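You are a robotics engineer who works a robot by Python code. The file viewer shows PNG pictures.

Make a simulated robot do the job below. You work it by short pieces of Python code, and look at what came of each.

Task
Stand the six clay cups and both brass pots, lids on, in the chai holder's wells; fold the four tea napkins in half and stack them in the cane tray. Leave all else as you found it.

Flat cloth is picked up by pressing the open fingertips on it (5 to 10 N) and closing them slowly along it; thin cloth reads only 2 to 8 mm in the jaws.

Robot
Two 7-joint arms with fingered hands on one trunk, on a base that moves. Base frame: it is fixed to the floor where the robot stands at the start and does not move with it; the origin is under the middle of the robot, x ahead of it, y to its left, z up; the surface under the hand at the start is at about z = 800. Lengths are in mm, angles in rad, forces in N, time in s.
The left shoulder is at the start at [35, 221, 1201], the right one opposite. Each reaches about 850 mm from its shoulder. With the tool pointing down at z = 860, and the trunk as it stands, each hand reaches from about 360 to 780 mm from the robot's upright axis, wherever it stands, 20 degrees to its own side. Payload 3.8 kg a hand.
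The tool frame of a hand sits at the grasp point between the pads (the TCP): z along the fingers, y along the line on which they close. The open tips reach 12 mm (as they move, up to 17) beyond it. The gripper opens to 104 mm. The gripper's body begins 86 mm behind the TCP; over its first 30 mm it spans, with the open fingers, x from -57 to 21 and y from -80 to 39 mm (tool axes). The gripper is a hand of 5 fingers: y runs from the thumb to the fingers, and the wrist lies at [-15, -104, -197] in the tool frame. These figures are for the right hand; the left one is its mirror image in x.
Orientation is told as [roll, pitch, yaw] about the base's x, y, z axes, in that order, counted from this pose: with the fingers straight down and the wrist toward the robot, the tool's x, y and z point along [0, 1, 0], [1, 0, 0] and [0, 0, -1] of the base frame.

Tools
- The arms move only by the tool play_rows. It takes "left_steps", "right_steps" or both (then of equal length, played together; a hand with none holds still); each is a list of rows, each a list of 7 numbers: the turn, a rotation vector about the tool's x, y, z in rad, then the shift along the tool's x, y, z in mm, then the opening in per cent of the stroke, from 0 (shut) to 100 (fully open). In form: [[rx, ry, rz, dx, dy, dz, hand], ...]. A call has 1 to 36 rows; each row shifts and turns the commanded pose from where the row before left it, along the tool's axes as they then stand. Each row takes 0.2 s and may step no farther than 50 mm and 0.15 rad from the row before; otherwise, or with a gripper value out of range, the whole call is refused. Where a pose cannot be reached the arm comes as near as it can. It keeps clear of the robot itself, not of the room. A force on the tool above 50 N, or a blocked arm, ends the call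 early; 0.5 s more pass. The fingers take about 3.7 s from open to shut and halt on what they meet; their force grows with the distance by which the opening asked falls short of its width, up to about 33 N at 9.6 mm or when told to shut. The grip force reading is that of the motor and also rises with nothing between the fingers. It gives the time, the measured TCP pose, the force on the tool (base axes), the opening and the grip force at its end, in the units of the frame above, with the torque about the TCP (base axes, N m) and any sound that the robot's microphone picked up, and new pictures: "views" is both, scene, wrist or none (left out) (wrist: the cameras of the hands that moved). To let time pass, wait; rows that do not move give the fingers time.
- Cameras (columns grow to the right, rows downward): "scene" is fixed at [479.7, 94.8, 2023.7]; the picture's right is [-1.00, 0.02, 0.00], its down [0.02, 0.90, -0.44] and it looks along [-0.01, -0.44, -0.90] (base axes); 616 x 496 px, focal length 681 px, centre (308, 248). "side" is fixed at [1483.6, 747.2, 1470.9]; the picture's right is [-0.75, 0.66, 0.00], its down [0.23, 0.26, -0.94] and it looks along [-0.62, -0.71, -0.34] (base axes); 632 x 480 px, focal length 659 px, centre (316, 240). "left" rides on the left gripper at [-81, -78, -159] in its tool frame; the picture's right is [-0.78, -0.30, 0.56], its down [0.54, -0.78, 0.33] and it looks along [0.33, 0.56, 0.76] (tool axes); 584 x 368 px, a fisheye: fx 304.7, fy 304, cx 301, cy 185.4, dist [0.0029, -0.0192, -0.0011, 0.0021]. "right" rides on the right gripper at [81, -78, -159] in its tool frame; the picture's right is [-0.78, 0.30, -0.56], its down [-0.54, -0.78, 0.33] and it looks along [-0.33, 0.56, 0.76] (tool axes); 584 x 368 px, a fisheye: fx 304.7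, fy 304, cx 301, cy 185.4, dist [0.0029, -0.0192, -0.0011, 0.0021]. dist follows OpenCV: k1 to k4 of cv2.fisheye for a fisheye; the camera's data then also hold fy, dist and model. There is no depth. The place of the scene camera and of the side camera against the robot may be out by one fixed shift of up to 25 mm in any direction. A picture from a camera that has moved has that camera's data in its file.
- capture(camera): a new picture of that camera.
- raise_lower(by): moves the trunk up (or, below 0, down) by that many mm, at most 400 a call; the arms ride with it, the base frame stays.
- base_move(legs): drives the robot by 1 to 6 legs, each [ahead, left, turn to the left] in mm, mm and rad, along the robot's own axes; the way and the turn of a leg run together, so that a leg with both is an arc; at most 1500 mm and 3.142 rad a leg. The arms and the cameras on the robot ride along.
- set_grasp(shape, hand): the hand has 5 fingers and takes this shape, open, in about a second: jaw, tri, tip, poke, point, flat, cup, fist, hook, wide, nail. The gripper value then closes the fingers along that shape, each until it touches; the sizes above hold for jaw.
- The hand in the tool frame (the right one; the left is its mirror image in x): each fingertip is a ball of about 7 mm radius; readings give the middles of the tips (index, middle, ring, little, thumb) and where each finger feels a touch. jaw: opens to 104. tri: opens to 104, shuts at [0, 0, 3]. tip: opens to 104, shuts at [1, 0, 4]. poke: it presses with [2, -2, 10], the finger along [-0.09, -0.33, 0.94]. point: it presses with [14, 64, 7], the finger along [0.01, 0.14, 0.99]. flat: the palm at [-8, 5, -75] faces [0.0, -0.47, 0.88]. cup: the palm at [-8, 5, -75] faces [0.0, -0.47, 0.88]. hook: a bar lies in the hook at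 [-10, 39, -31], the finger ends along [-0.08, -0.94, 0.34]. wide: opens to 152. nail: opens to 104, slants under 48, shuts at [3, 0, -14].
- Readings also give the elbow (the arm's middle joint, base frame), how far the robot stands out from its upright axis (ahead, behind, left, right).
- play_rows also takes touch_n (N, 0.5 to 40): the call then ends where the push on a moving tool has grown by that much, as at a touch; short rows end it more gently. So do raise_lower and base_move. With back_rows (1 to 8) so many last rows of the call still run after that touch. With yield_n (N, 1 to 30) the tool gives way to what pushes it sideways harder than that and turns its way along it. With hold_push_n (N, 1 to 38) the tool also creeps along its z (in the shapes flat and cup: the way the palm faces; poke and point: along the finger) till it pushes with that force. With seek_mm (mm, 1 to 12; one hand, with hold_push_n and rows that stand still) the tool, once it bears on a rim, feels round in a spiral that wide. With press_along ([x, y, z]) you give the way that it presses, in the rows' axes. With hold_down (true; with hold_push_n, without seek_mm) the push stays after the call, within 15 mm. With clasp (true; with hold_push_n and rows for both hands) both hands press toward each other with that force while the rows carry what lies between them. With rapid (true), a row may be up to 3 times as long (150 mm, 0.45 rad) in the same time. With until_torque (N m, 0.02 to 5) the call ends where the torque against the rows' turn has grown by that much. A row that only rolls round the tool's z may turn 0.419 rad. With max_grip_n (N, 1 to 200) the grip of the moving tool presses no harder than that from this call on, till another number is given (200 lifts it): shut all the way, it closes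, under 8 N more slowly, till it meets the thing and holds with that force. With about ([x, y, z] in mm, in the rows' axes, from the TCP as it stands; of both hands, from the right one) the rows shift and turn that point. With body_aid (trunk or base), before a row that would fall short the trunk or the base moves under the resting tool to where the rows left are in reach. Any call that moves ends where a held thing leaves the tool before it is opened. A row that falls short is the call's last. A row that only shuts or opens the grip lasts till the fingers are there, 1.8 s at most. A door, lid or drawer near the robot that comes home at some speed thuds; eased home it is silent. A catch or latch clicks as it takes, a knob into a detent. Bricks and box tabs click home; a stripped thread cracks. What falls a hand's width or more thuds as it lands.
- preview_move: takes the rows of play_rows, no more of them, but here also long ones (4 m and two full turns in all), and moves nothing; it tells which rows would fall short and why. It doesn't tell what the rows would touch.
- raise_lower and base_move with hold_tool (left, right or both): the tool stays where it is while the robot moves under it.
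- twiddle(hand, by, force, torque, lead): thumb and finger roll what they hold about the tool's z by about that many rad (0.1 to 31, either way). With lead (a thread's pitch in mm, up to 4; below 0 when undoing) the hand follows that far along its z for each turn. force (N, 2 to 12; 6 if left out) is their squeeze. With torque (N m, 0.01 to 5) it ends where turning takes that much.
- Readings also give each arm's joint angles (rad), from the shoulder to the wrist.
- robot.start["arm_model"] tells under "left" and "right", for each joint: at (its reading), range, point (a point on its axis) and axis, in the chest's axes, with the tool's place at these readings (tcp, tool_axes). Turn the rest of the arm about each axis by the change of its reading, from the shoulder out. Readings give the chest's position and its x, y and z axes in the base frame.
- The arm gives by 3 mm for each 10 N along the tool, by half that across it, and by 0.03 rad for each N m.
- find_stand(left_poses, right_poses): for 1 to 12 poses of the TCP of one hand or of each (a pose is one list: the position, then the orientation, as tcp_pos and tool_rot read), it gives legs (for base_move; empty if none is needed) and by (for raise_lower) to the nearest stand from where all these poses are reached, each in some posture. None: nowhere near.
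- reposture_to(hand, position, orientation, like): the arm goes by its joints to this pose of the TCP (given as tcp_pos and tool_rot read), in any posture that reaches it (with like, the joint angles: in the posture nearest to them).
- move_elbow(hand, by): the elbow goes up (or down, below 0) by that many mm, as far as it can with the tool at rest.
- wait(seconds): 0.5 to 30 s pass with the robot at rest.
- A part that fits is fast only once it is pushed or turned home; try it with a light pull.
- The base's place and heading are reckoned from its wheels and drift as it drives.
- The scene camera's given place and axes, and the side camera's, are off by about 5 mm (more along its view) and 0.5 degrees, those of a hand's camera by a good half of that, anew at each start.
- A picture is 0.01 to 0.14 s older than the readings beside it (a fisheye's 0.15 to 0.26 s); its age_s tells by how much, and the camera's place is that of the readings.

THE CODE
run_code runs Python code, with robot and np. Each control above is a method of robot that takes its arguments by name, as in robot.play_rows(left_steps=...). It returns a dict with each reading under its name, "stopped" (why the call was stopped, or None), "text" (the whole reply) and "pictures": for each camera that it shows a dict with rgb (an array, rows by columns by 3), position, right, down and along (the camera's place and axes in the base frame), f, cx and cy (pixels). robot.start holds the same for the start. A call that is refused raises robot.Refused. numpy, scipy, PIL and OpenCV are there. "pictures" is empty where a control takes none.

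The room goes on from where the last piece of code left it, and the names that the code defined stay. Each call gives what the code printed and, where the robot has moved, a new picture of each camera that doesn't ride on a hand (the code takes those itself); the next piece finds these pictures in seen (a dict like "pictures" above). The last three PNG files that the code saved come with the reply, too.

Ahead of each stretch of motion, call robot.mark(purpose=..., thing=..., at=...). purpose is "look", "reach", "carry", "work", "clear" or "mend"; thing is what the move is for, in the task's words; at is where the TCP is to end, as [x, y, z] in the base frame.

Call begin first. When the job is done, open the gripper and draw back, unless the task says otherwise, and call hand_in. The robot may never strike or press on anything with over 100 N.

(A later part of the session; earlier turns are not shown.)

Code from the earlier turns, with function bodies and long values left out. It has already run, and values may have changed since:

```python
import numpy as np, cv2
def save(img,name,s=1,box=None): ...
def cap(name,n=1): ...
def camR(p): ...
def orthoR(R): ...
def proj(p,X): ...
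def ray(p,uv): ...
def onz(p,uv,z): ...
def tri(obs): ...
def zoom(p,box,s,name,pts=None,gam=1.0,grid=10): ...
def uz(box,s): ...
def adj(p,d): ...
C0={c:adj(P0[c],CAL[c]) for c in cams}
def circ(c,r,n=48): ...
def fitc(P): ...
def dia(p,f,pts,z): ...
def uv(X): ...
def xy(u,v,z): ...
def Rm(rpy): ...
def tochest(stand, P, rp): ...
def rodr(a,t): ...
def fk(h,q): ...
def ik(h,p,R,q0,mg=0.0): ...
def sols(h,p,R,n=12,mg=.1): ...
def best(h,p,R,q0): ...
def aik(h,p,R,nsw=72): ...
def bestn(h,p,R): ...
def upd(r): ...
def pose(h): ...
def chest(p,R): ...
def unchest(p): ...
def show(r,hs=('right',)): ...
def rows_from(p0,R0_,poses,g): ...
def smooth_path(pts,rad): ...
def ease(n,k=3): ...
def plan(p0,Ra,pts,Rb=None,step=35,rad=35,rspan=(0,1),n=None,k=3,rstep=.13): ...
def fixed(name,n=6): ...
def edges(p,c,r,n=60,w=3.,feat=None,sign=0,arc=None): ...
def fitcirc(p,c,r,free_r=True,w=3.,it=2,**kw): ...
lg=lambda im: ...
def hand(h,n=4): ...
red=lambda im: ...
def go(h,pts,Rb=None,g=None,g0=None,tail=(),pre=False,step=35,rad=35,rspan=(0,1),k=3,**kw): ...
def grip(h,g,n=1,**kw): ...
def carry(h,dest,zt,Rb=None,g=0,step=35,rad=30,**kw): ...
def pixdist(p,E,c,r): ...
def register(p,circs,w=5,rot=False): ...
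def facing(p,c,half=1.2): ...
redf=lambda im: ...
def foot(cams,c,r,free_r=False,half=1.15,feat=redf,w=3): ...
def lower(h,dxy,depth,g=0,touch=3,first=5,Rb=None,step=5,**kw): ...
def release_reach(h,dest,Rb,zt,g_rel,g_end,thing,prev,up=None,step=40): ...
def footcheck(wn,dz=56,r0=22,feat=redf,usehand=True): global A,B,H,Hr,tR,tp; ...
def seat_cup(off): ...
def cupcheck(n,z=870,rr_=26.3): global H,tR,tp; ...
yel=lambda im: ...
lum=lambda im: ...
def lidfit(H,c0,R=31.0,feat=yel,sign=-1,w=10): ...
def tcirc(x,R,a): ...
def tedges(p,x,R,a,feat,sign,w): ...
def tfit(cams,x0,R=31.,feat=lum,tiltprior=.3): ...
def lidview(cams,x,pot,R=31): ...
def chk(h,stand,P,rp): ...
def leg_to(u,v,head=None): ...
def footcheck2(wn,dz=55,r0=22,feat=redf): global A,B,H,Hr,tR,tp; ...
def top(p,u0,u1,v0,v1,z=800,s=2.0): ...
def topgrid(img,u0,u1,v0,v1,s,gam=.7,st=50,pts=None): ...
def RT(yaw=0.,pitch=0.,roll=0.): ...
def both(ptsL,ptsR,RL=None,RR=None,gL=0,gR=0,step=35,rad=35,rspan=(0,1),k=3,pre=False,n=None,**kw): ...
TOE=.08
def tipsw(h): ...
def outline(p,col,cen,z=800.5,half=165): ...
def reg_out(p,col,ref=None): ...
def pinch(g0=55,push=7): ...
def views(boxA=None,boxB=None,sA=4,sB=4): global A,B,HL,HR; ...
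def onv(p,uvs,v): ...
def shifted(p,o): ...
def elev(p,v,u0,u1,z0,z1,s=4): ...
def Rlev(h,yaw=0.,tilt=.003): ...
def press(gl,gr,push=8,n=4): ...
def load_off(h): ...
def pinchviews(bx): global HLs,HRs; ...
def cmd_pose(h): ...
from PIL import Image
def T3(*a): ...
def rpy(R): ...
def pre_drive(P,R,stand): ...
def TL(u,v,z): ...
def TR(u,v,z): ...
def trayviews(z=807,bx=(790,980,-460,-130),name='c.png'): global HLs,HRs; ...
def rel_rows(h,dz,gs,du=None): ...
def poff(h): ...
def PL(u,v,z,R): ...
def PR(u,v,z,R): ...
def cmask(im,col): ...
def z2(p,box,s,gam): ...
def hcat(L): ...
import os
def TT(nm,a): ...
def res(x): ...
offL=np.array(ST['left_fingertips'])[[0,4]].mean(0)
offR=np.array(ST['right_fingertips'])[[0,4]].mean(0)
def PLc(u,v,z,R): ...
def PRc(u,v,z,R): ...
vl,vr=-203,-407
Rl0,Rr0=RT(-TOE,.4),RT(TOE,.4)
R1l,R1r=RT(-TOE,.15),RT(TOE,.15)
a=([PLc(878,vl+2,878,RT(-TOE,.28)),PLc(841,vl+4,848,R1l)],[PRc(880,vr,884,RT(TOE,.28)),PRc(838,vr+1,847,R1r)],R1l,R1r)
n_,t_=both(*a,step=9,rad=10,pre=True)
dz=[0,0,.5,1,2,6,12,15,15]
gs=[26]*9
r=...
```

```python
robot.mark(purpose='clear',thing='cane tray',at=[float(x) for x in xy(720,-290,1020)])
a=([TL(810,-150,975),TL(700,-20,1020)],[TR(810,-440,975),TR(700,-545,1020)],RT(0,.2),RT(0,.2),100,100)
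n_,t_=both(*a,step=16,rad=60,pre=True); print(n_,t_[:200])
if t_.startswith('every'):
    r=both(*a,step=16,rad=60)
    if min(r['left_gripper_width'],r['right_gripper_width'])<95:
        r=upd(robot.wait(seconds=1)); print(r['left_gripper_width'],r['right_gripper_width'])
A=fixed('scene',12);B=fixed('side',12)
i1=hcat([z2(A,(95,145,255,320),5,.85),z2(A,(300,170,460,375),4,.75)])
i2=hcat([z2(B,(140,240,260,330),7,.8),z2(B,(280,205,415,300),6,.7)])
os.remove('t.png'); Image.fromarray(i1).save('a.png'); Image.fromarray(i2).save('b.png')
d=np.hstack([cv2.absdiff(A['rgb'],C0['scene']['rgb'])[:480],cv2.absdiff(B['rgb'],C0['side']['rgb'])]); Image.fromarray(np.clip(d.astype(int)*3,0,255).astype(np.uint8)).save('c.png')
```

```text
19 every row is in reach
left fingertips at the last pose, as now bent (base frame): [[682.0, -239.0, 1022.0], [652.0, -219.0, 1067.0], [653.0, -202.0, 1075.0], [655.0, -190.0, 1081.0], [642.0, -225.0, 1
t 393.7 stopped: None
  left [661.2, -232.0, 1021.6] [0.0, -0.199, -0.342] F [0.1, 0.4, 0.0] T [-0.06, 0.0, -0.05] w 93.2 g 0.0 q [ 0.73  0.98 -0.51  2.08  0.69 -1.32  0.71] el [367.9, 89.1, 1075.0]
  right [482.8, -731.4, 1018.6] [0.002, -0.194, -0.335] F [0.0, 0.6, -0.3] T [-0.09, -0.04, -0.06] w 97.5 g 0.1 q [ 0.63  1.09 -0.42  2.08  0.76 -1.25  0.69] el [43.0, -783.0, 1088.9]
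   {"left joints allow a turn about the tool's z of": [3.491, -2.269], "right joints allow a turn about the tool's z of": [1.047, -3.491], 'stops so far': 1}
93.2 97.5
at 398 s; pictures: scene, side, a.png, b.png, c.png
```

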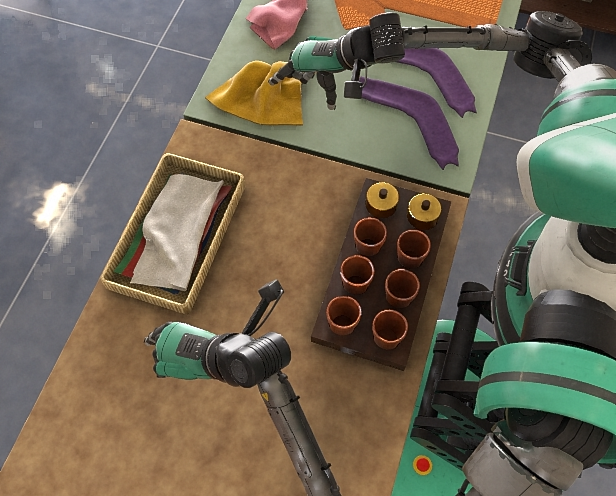

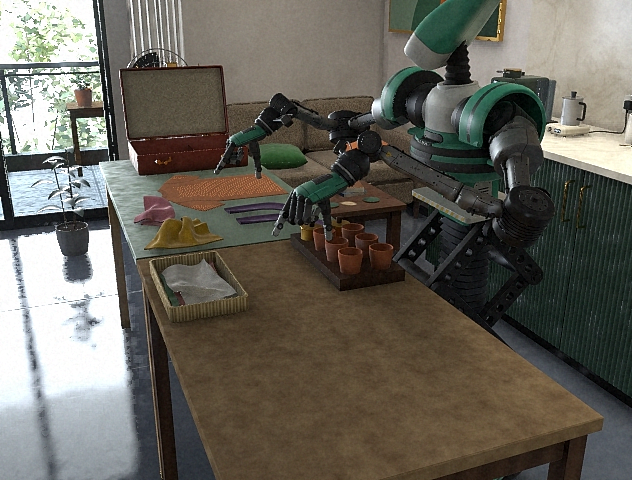

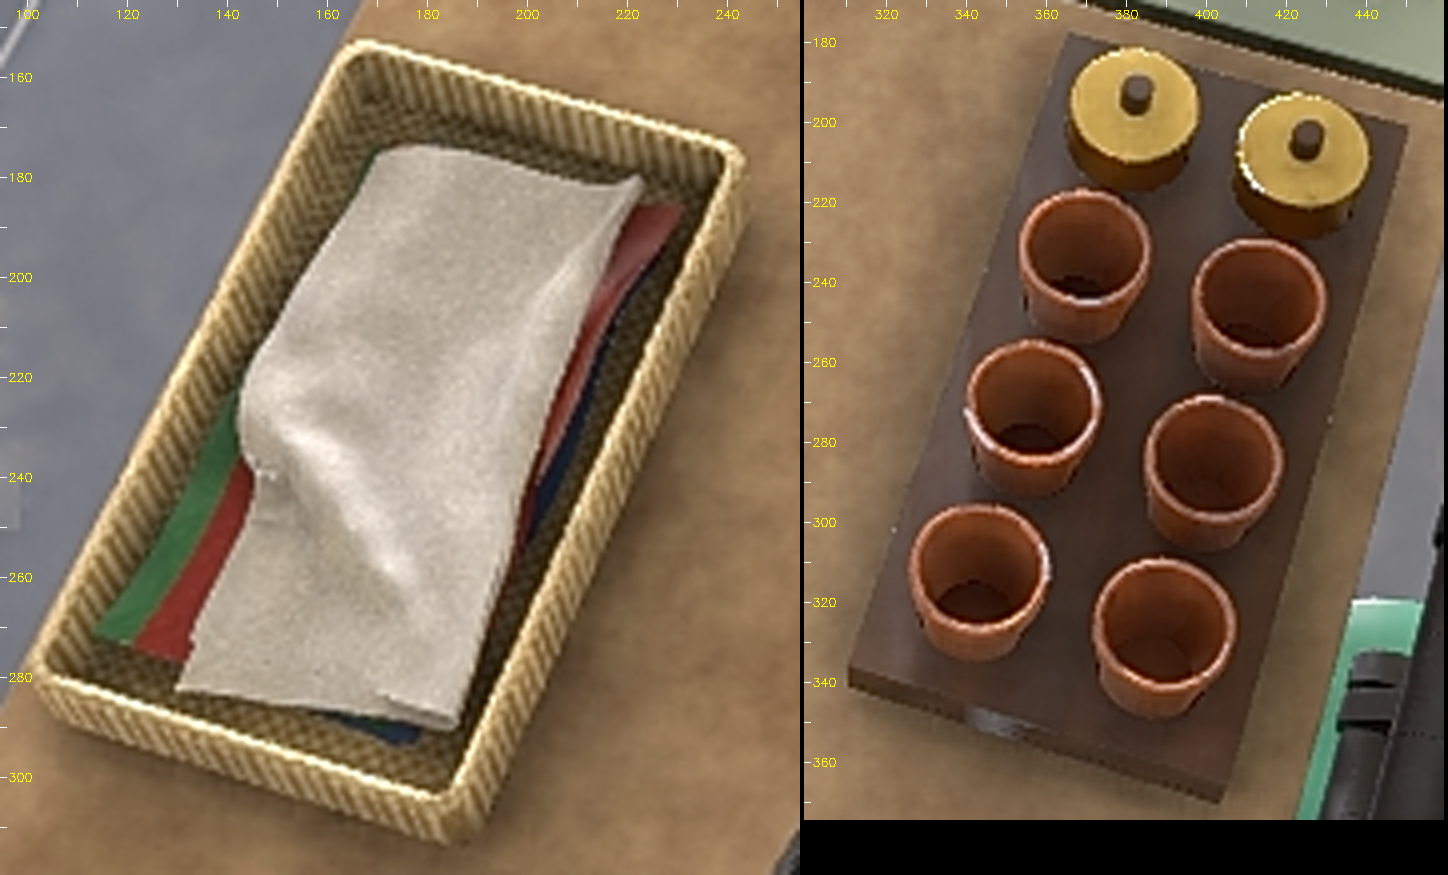

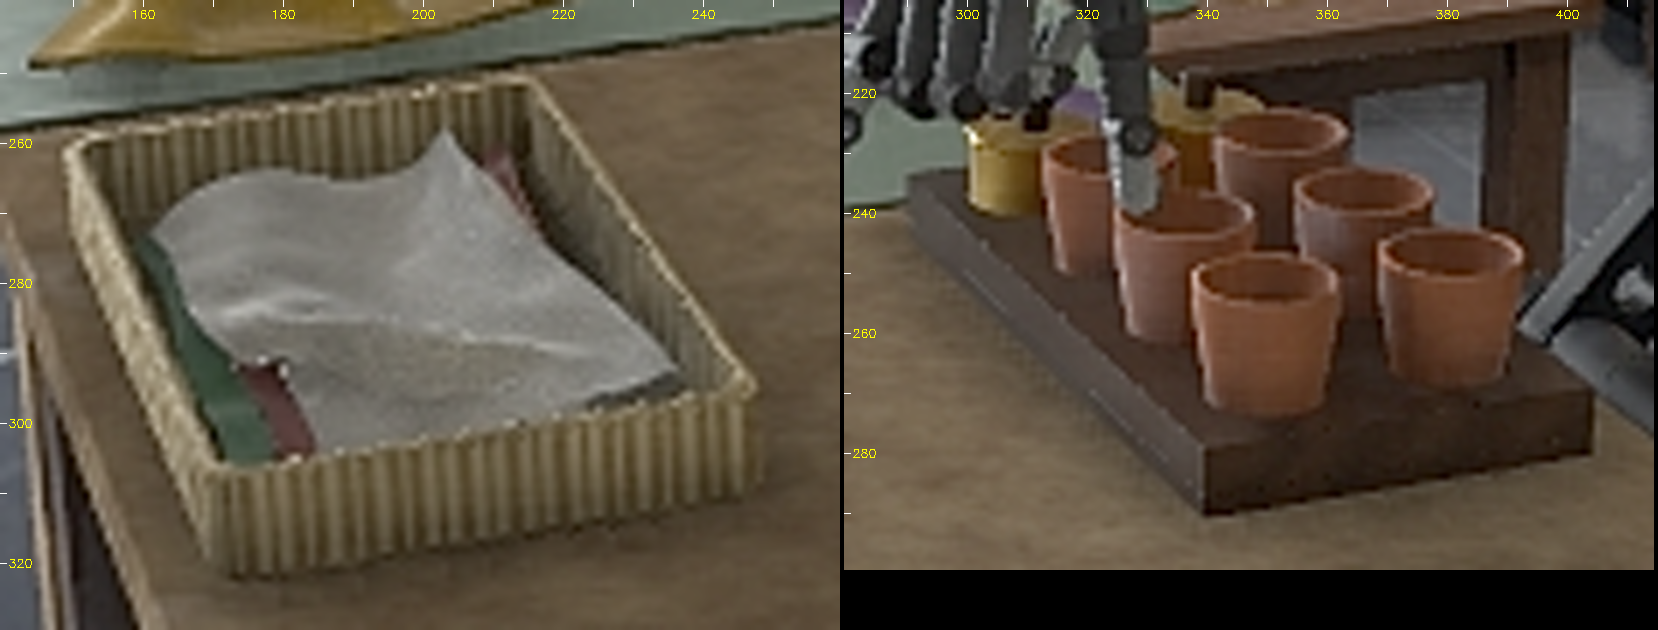

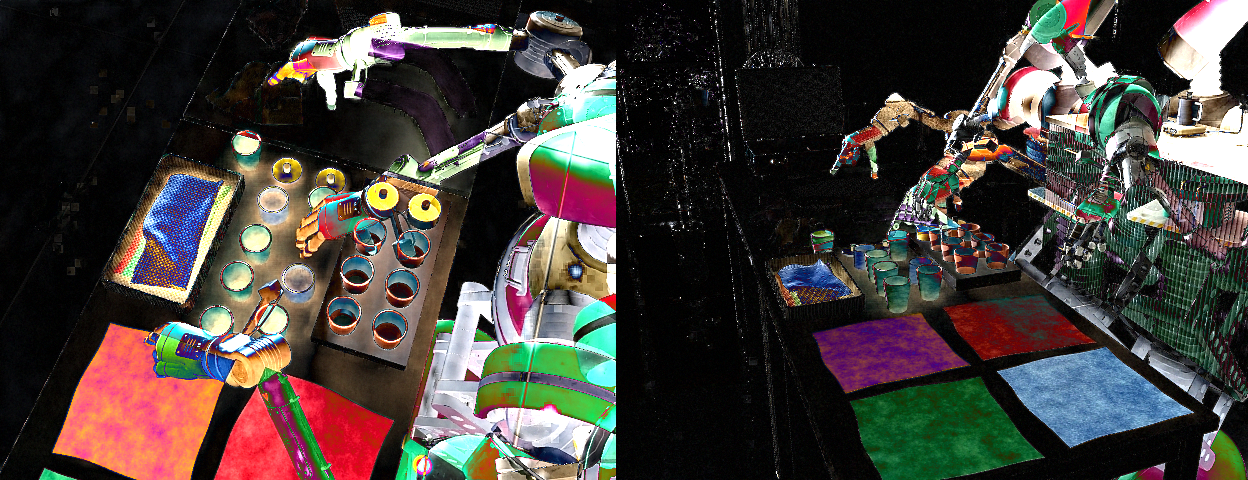

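Request:
hand_in()

```text
Handed in.
```

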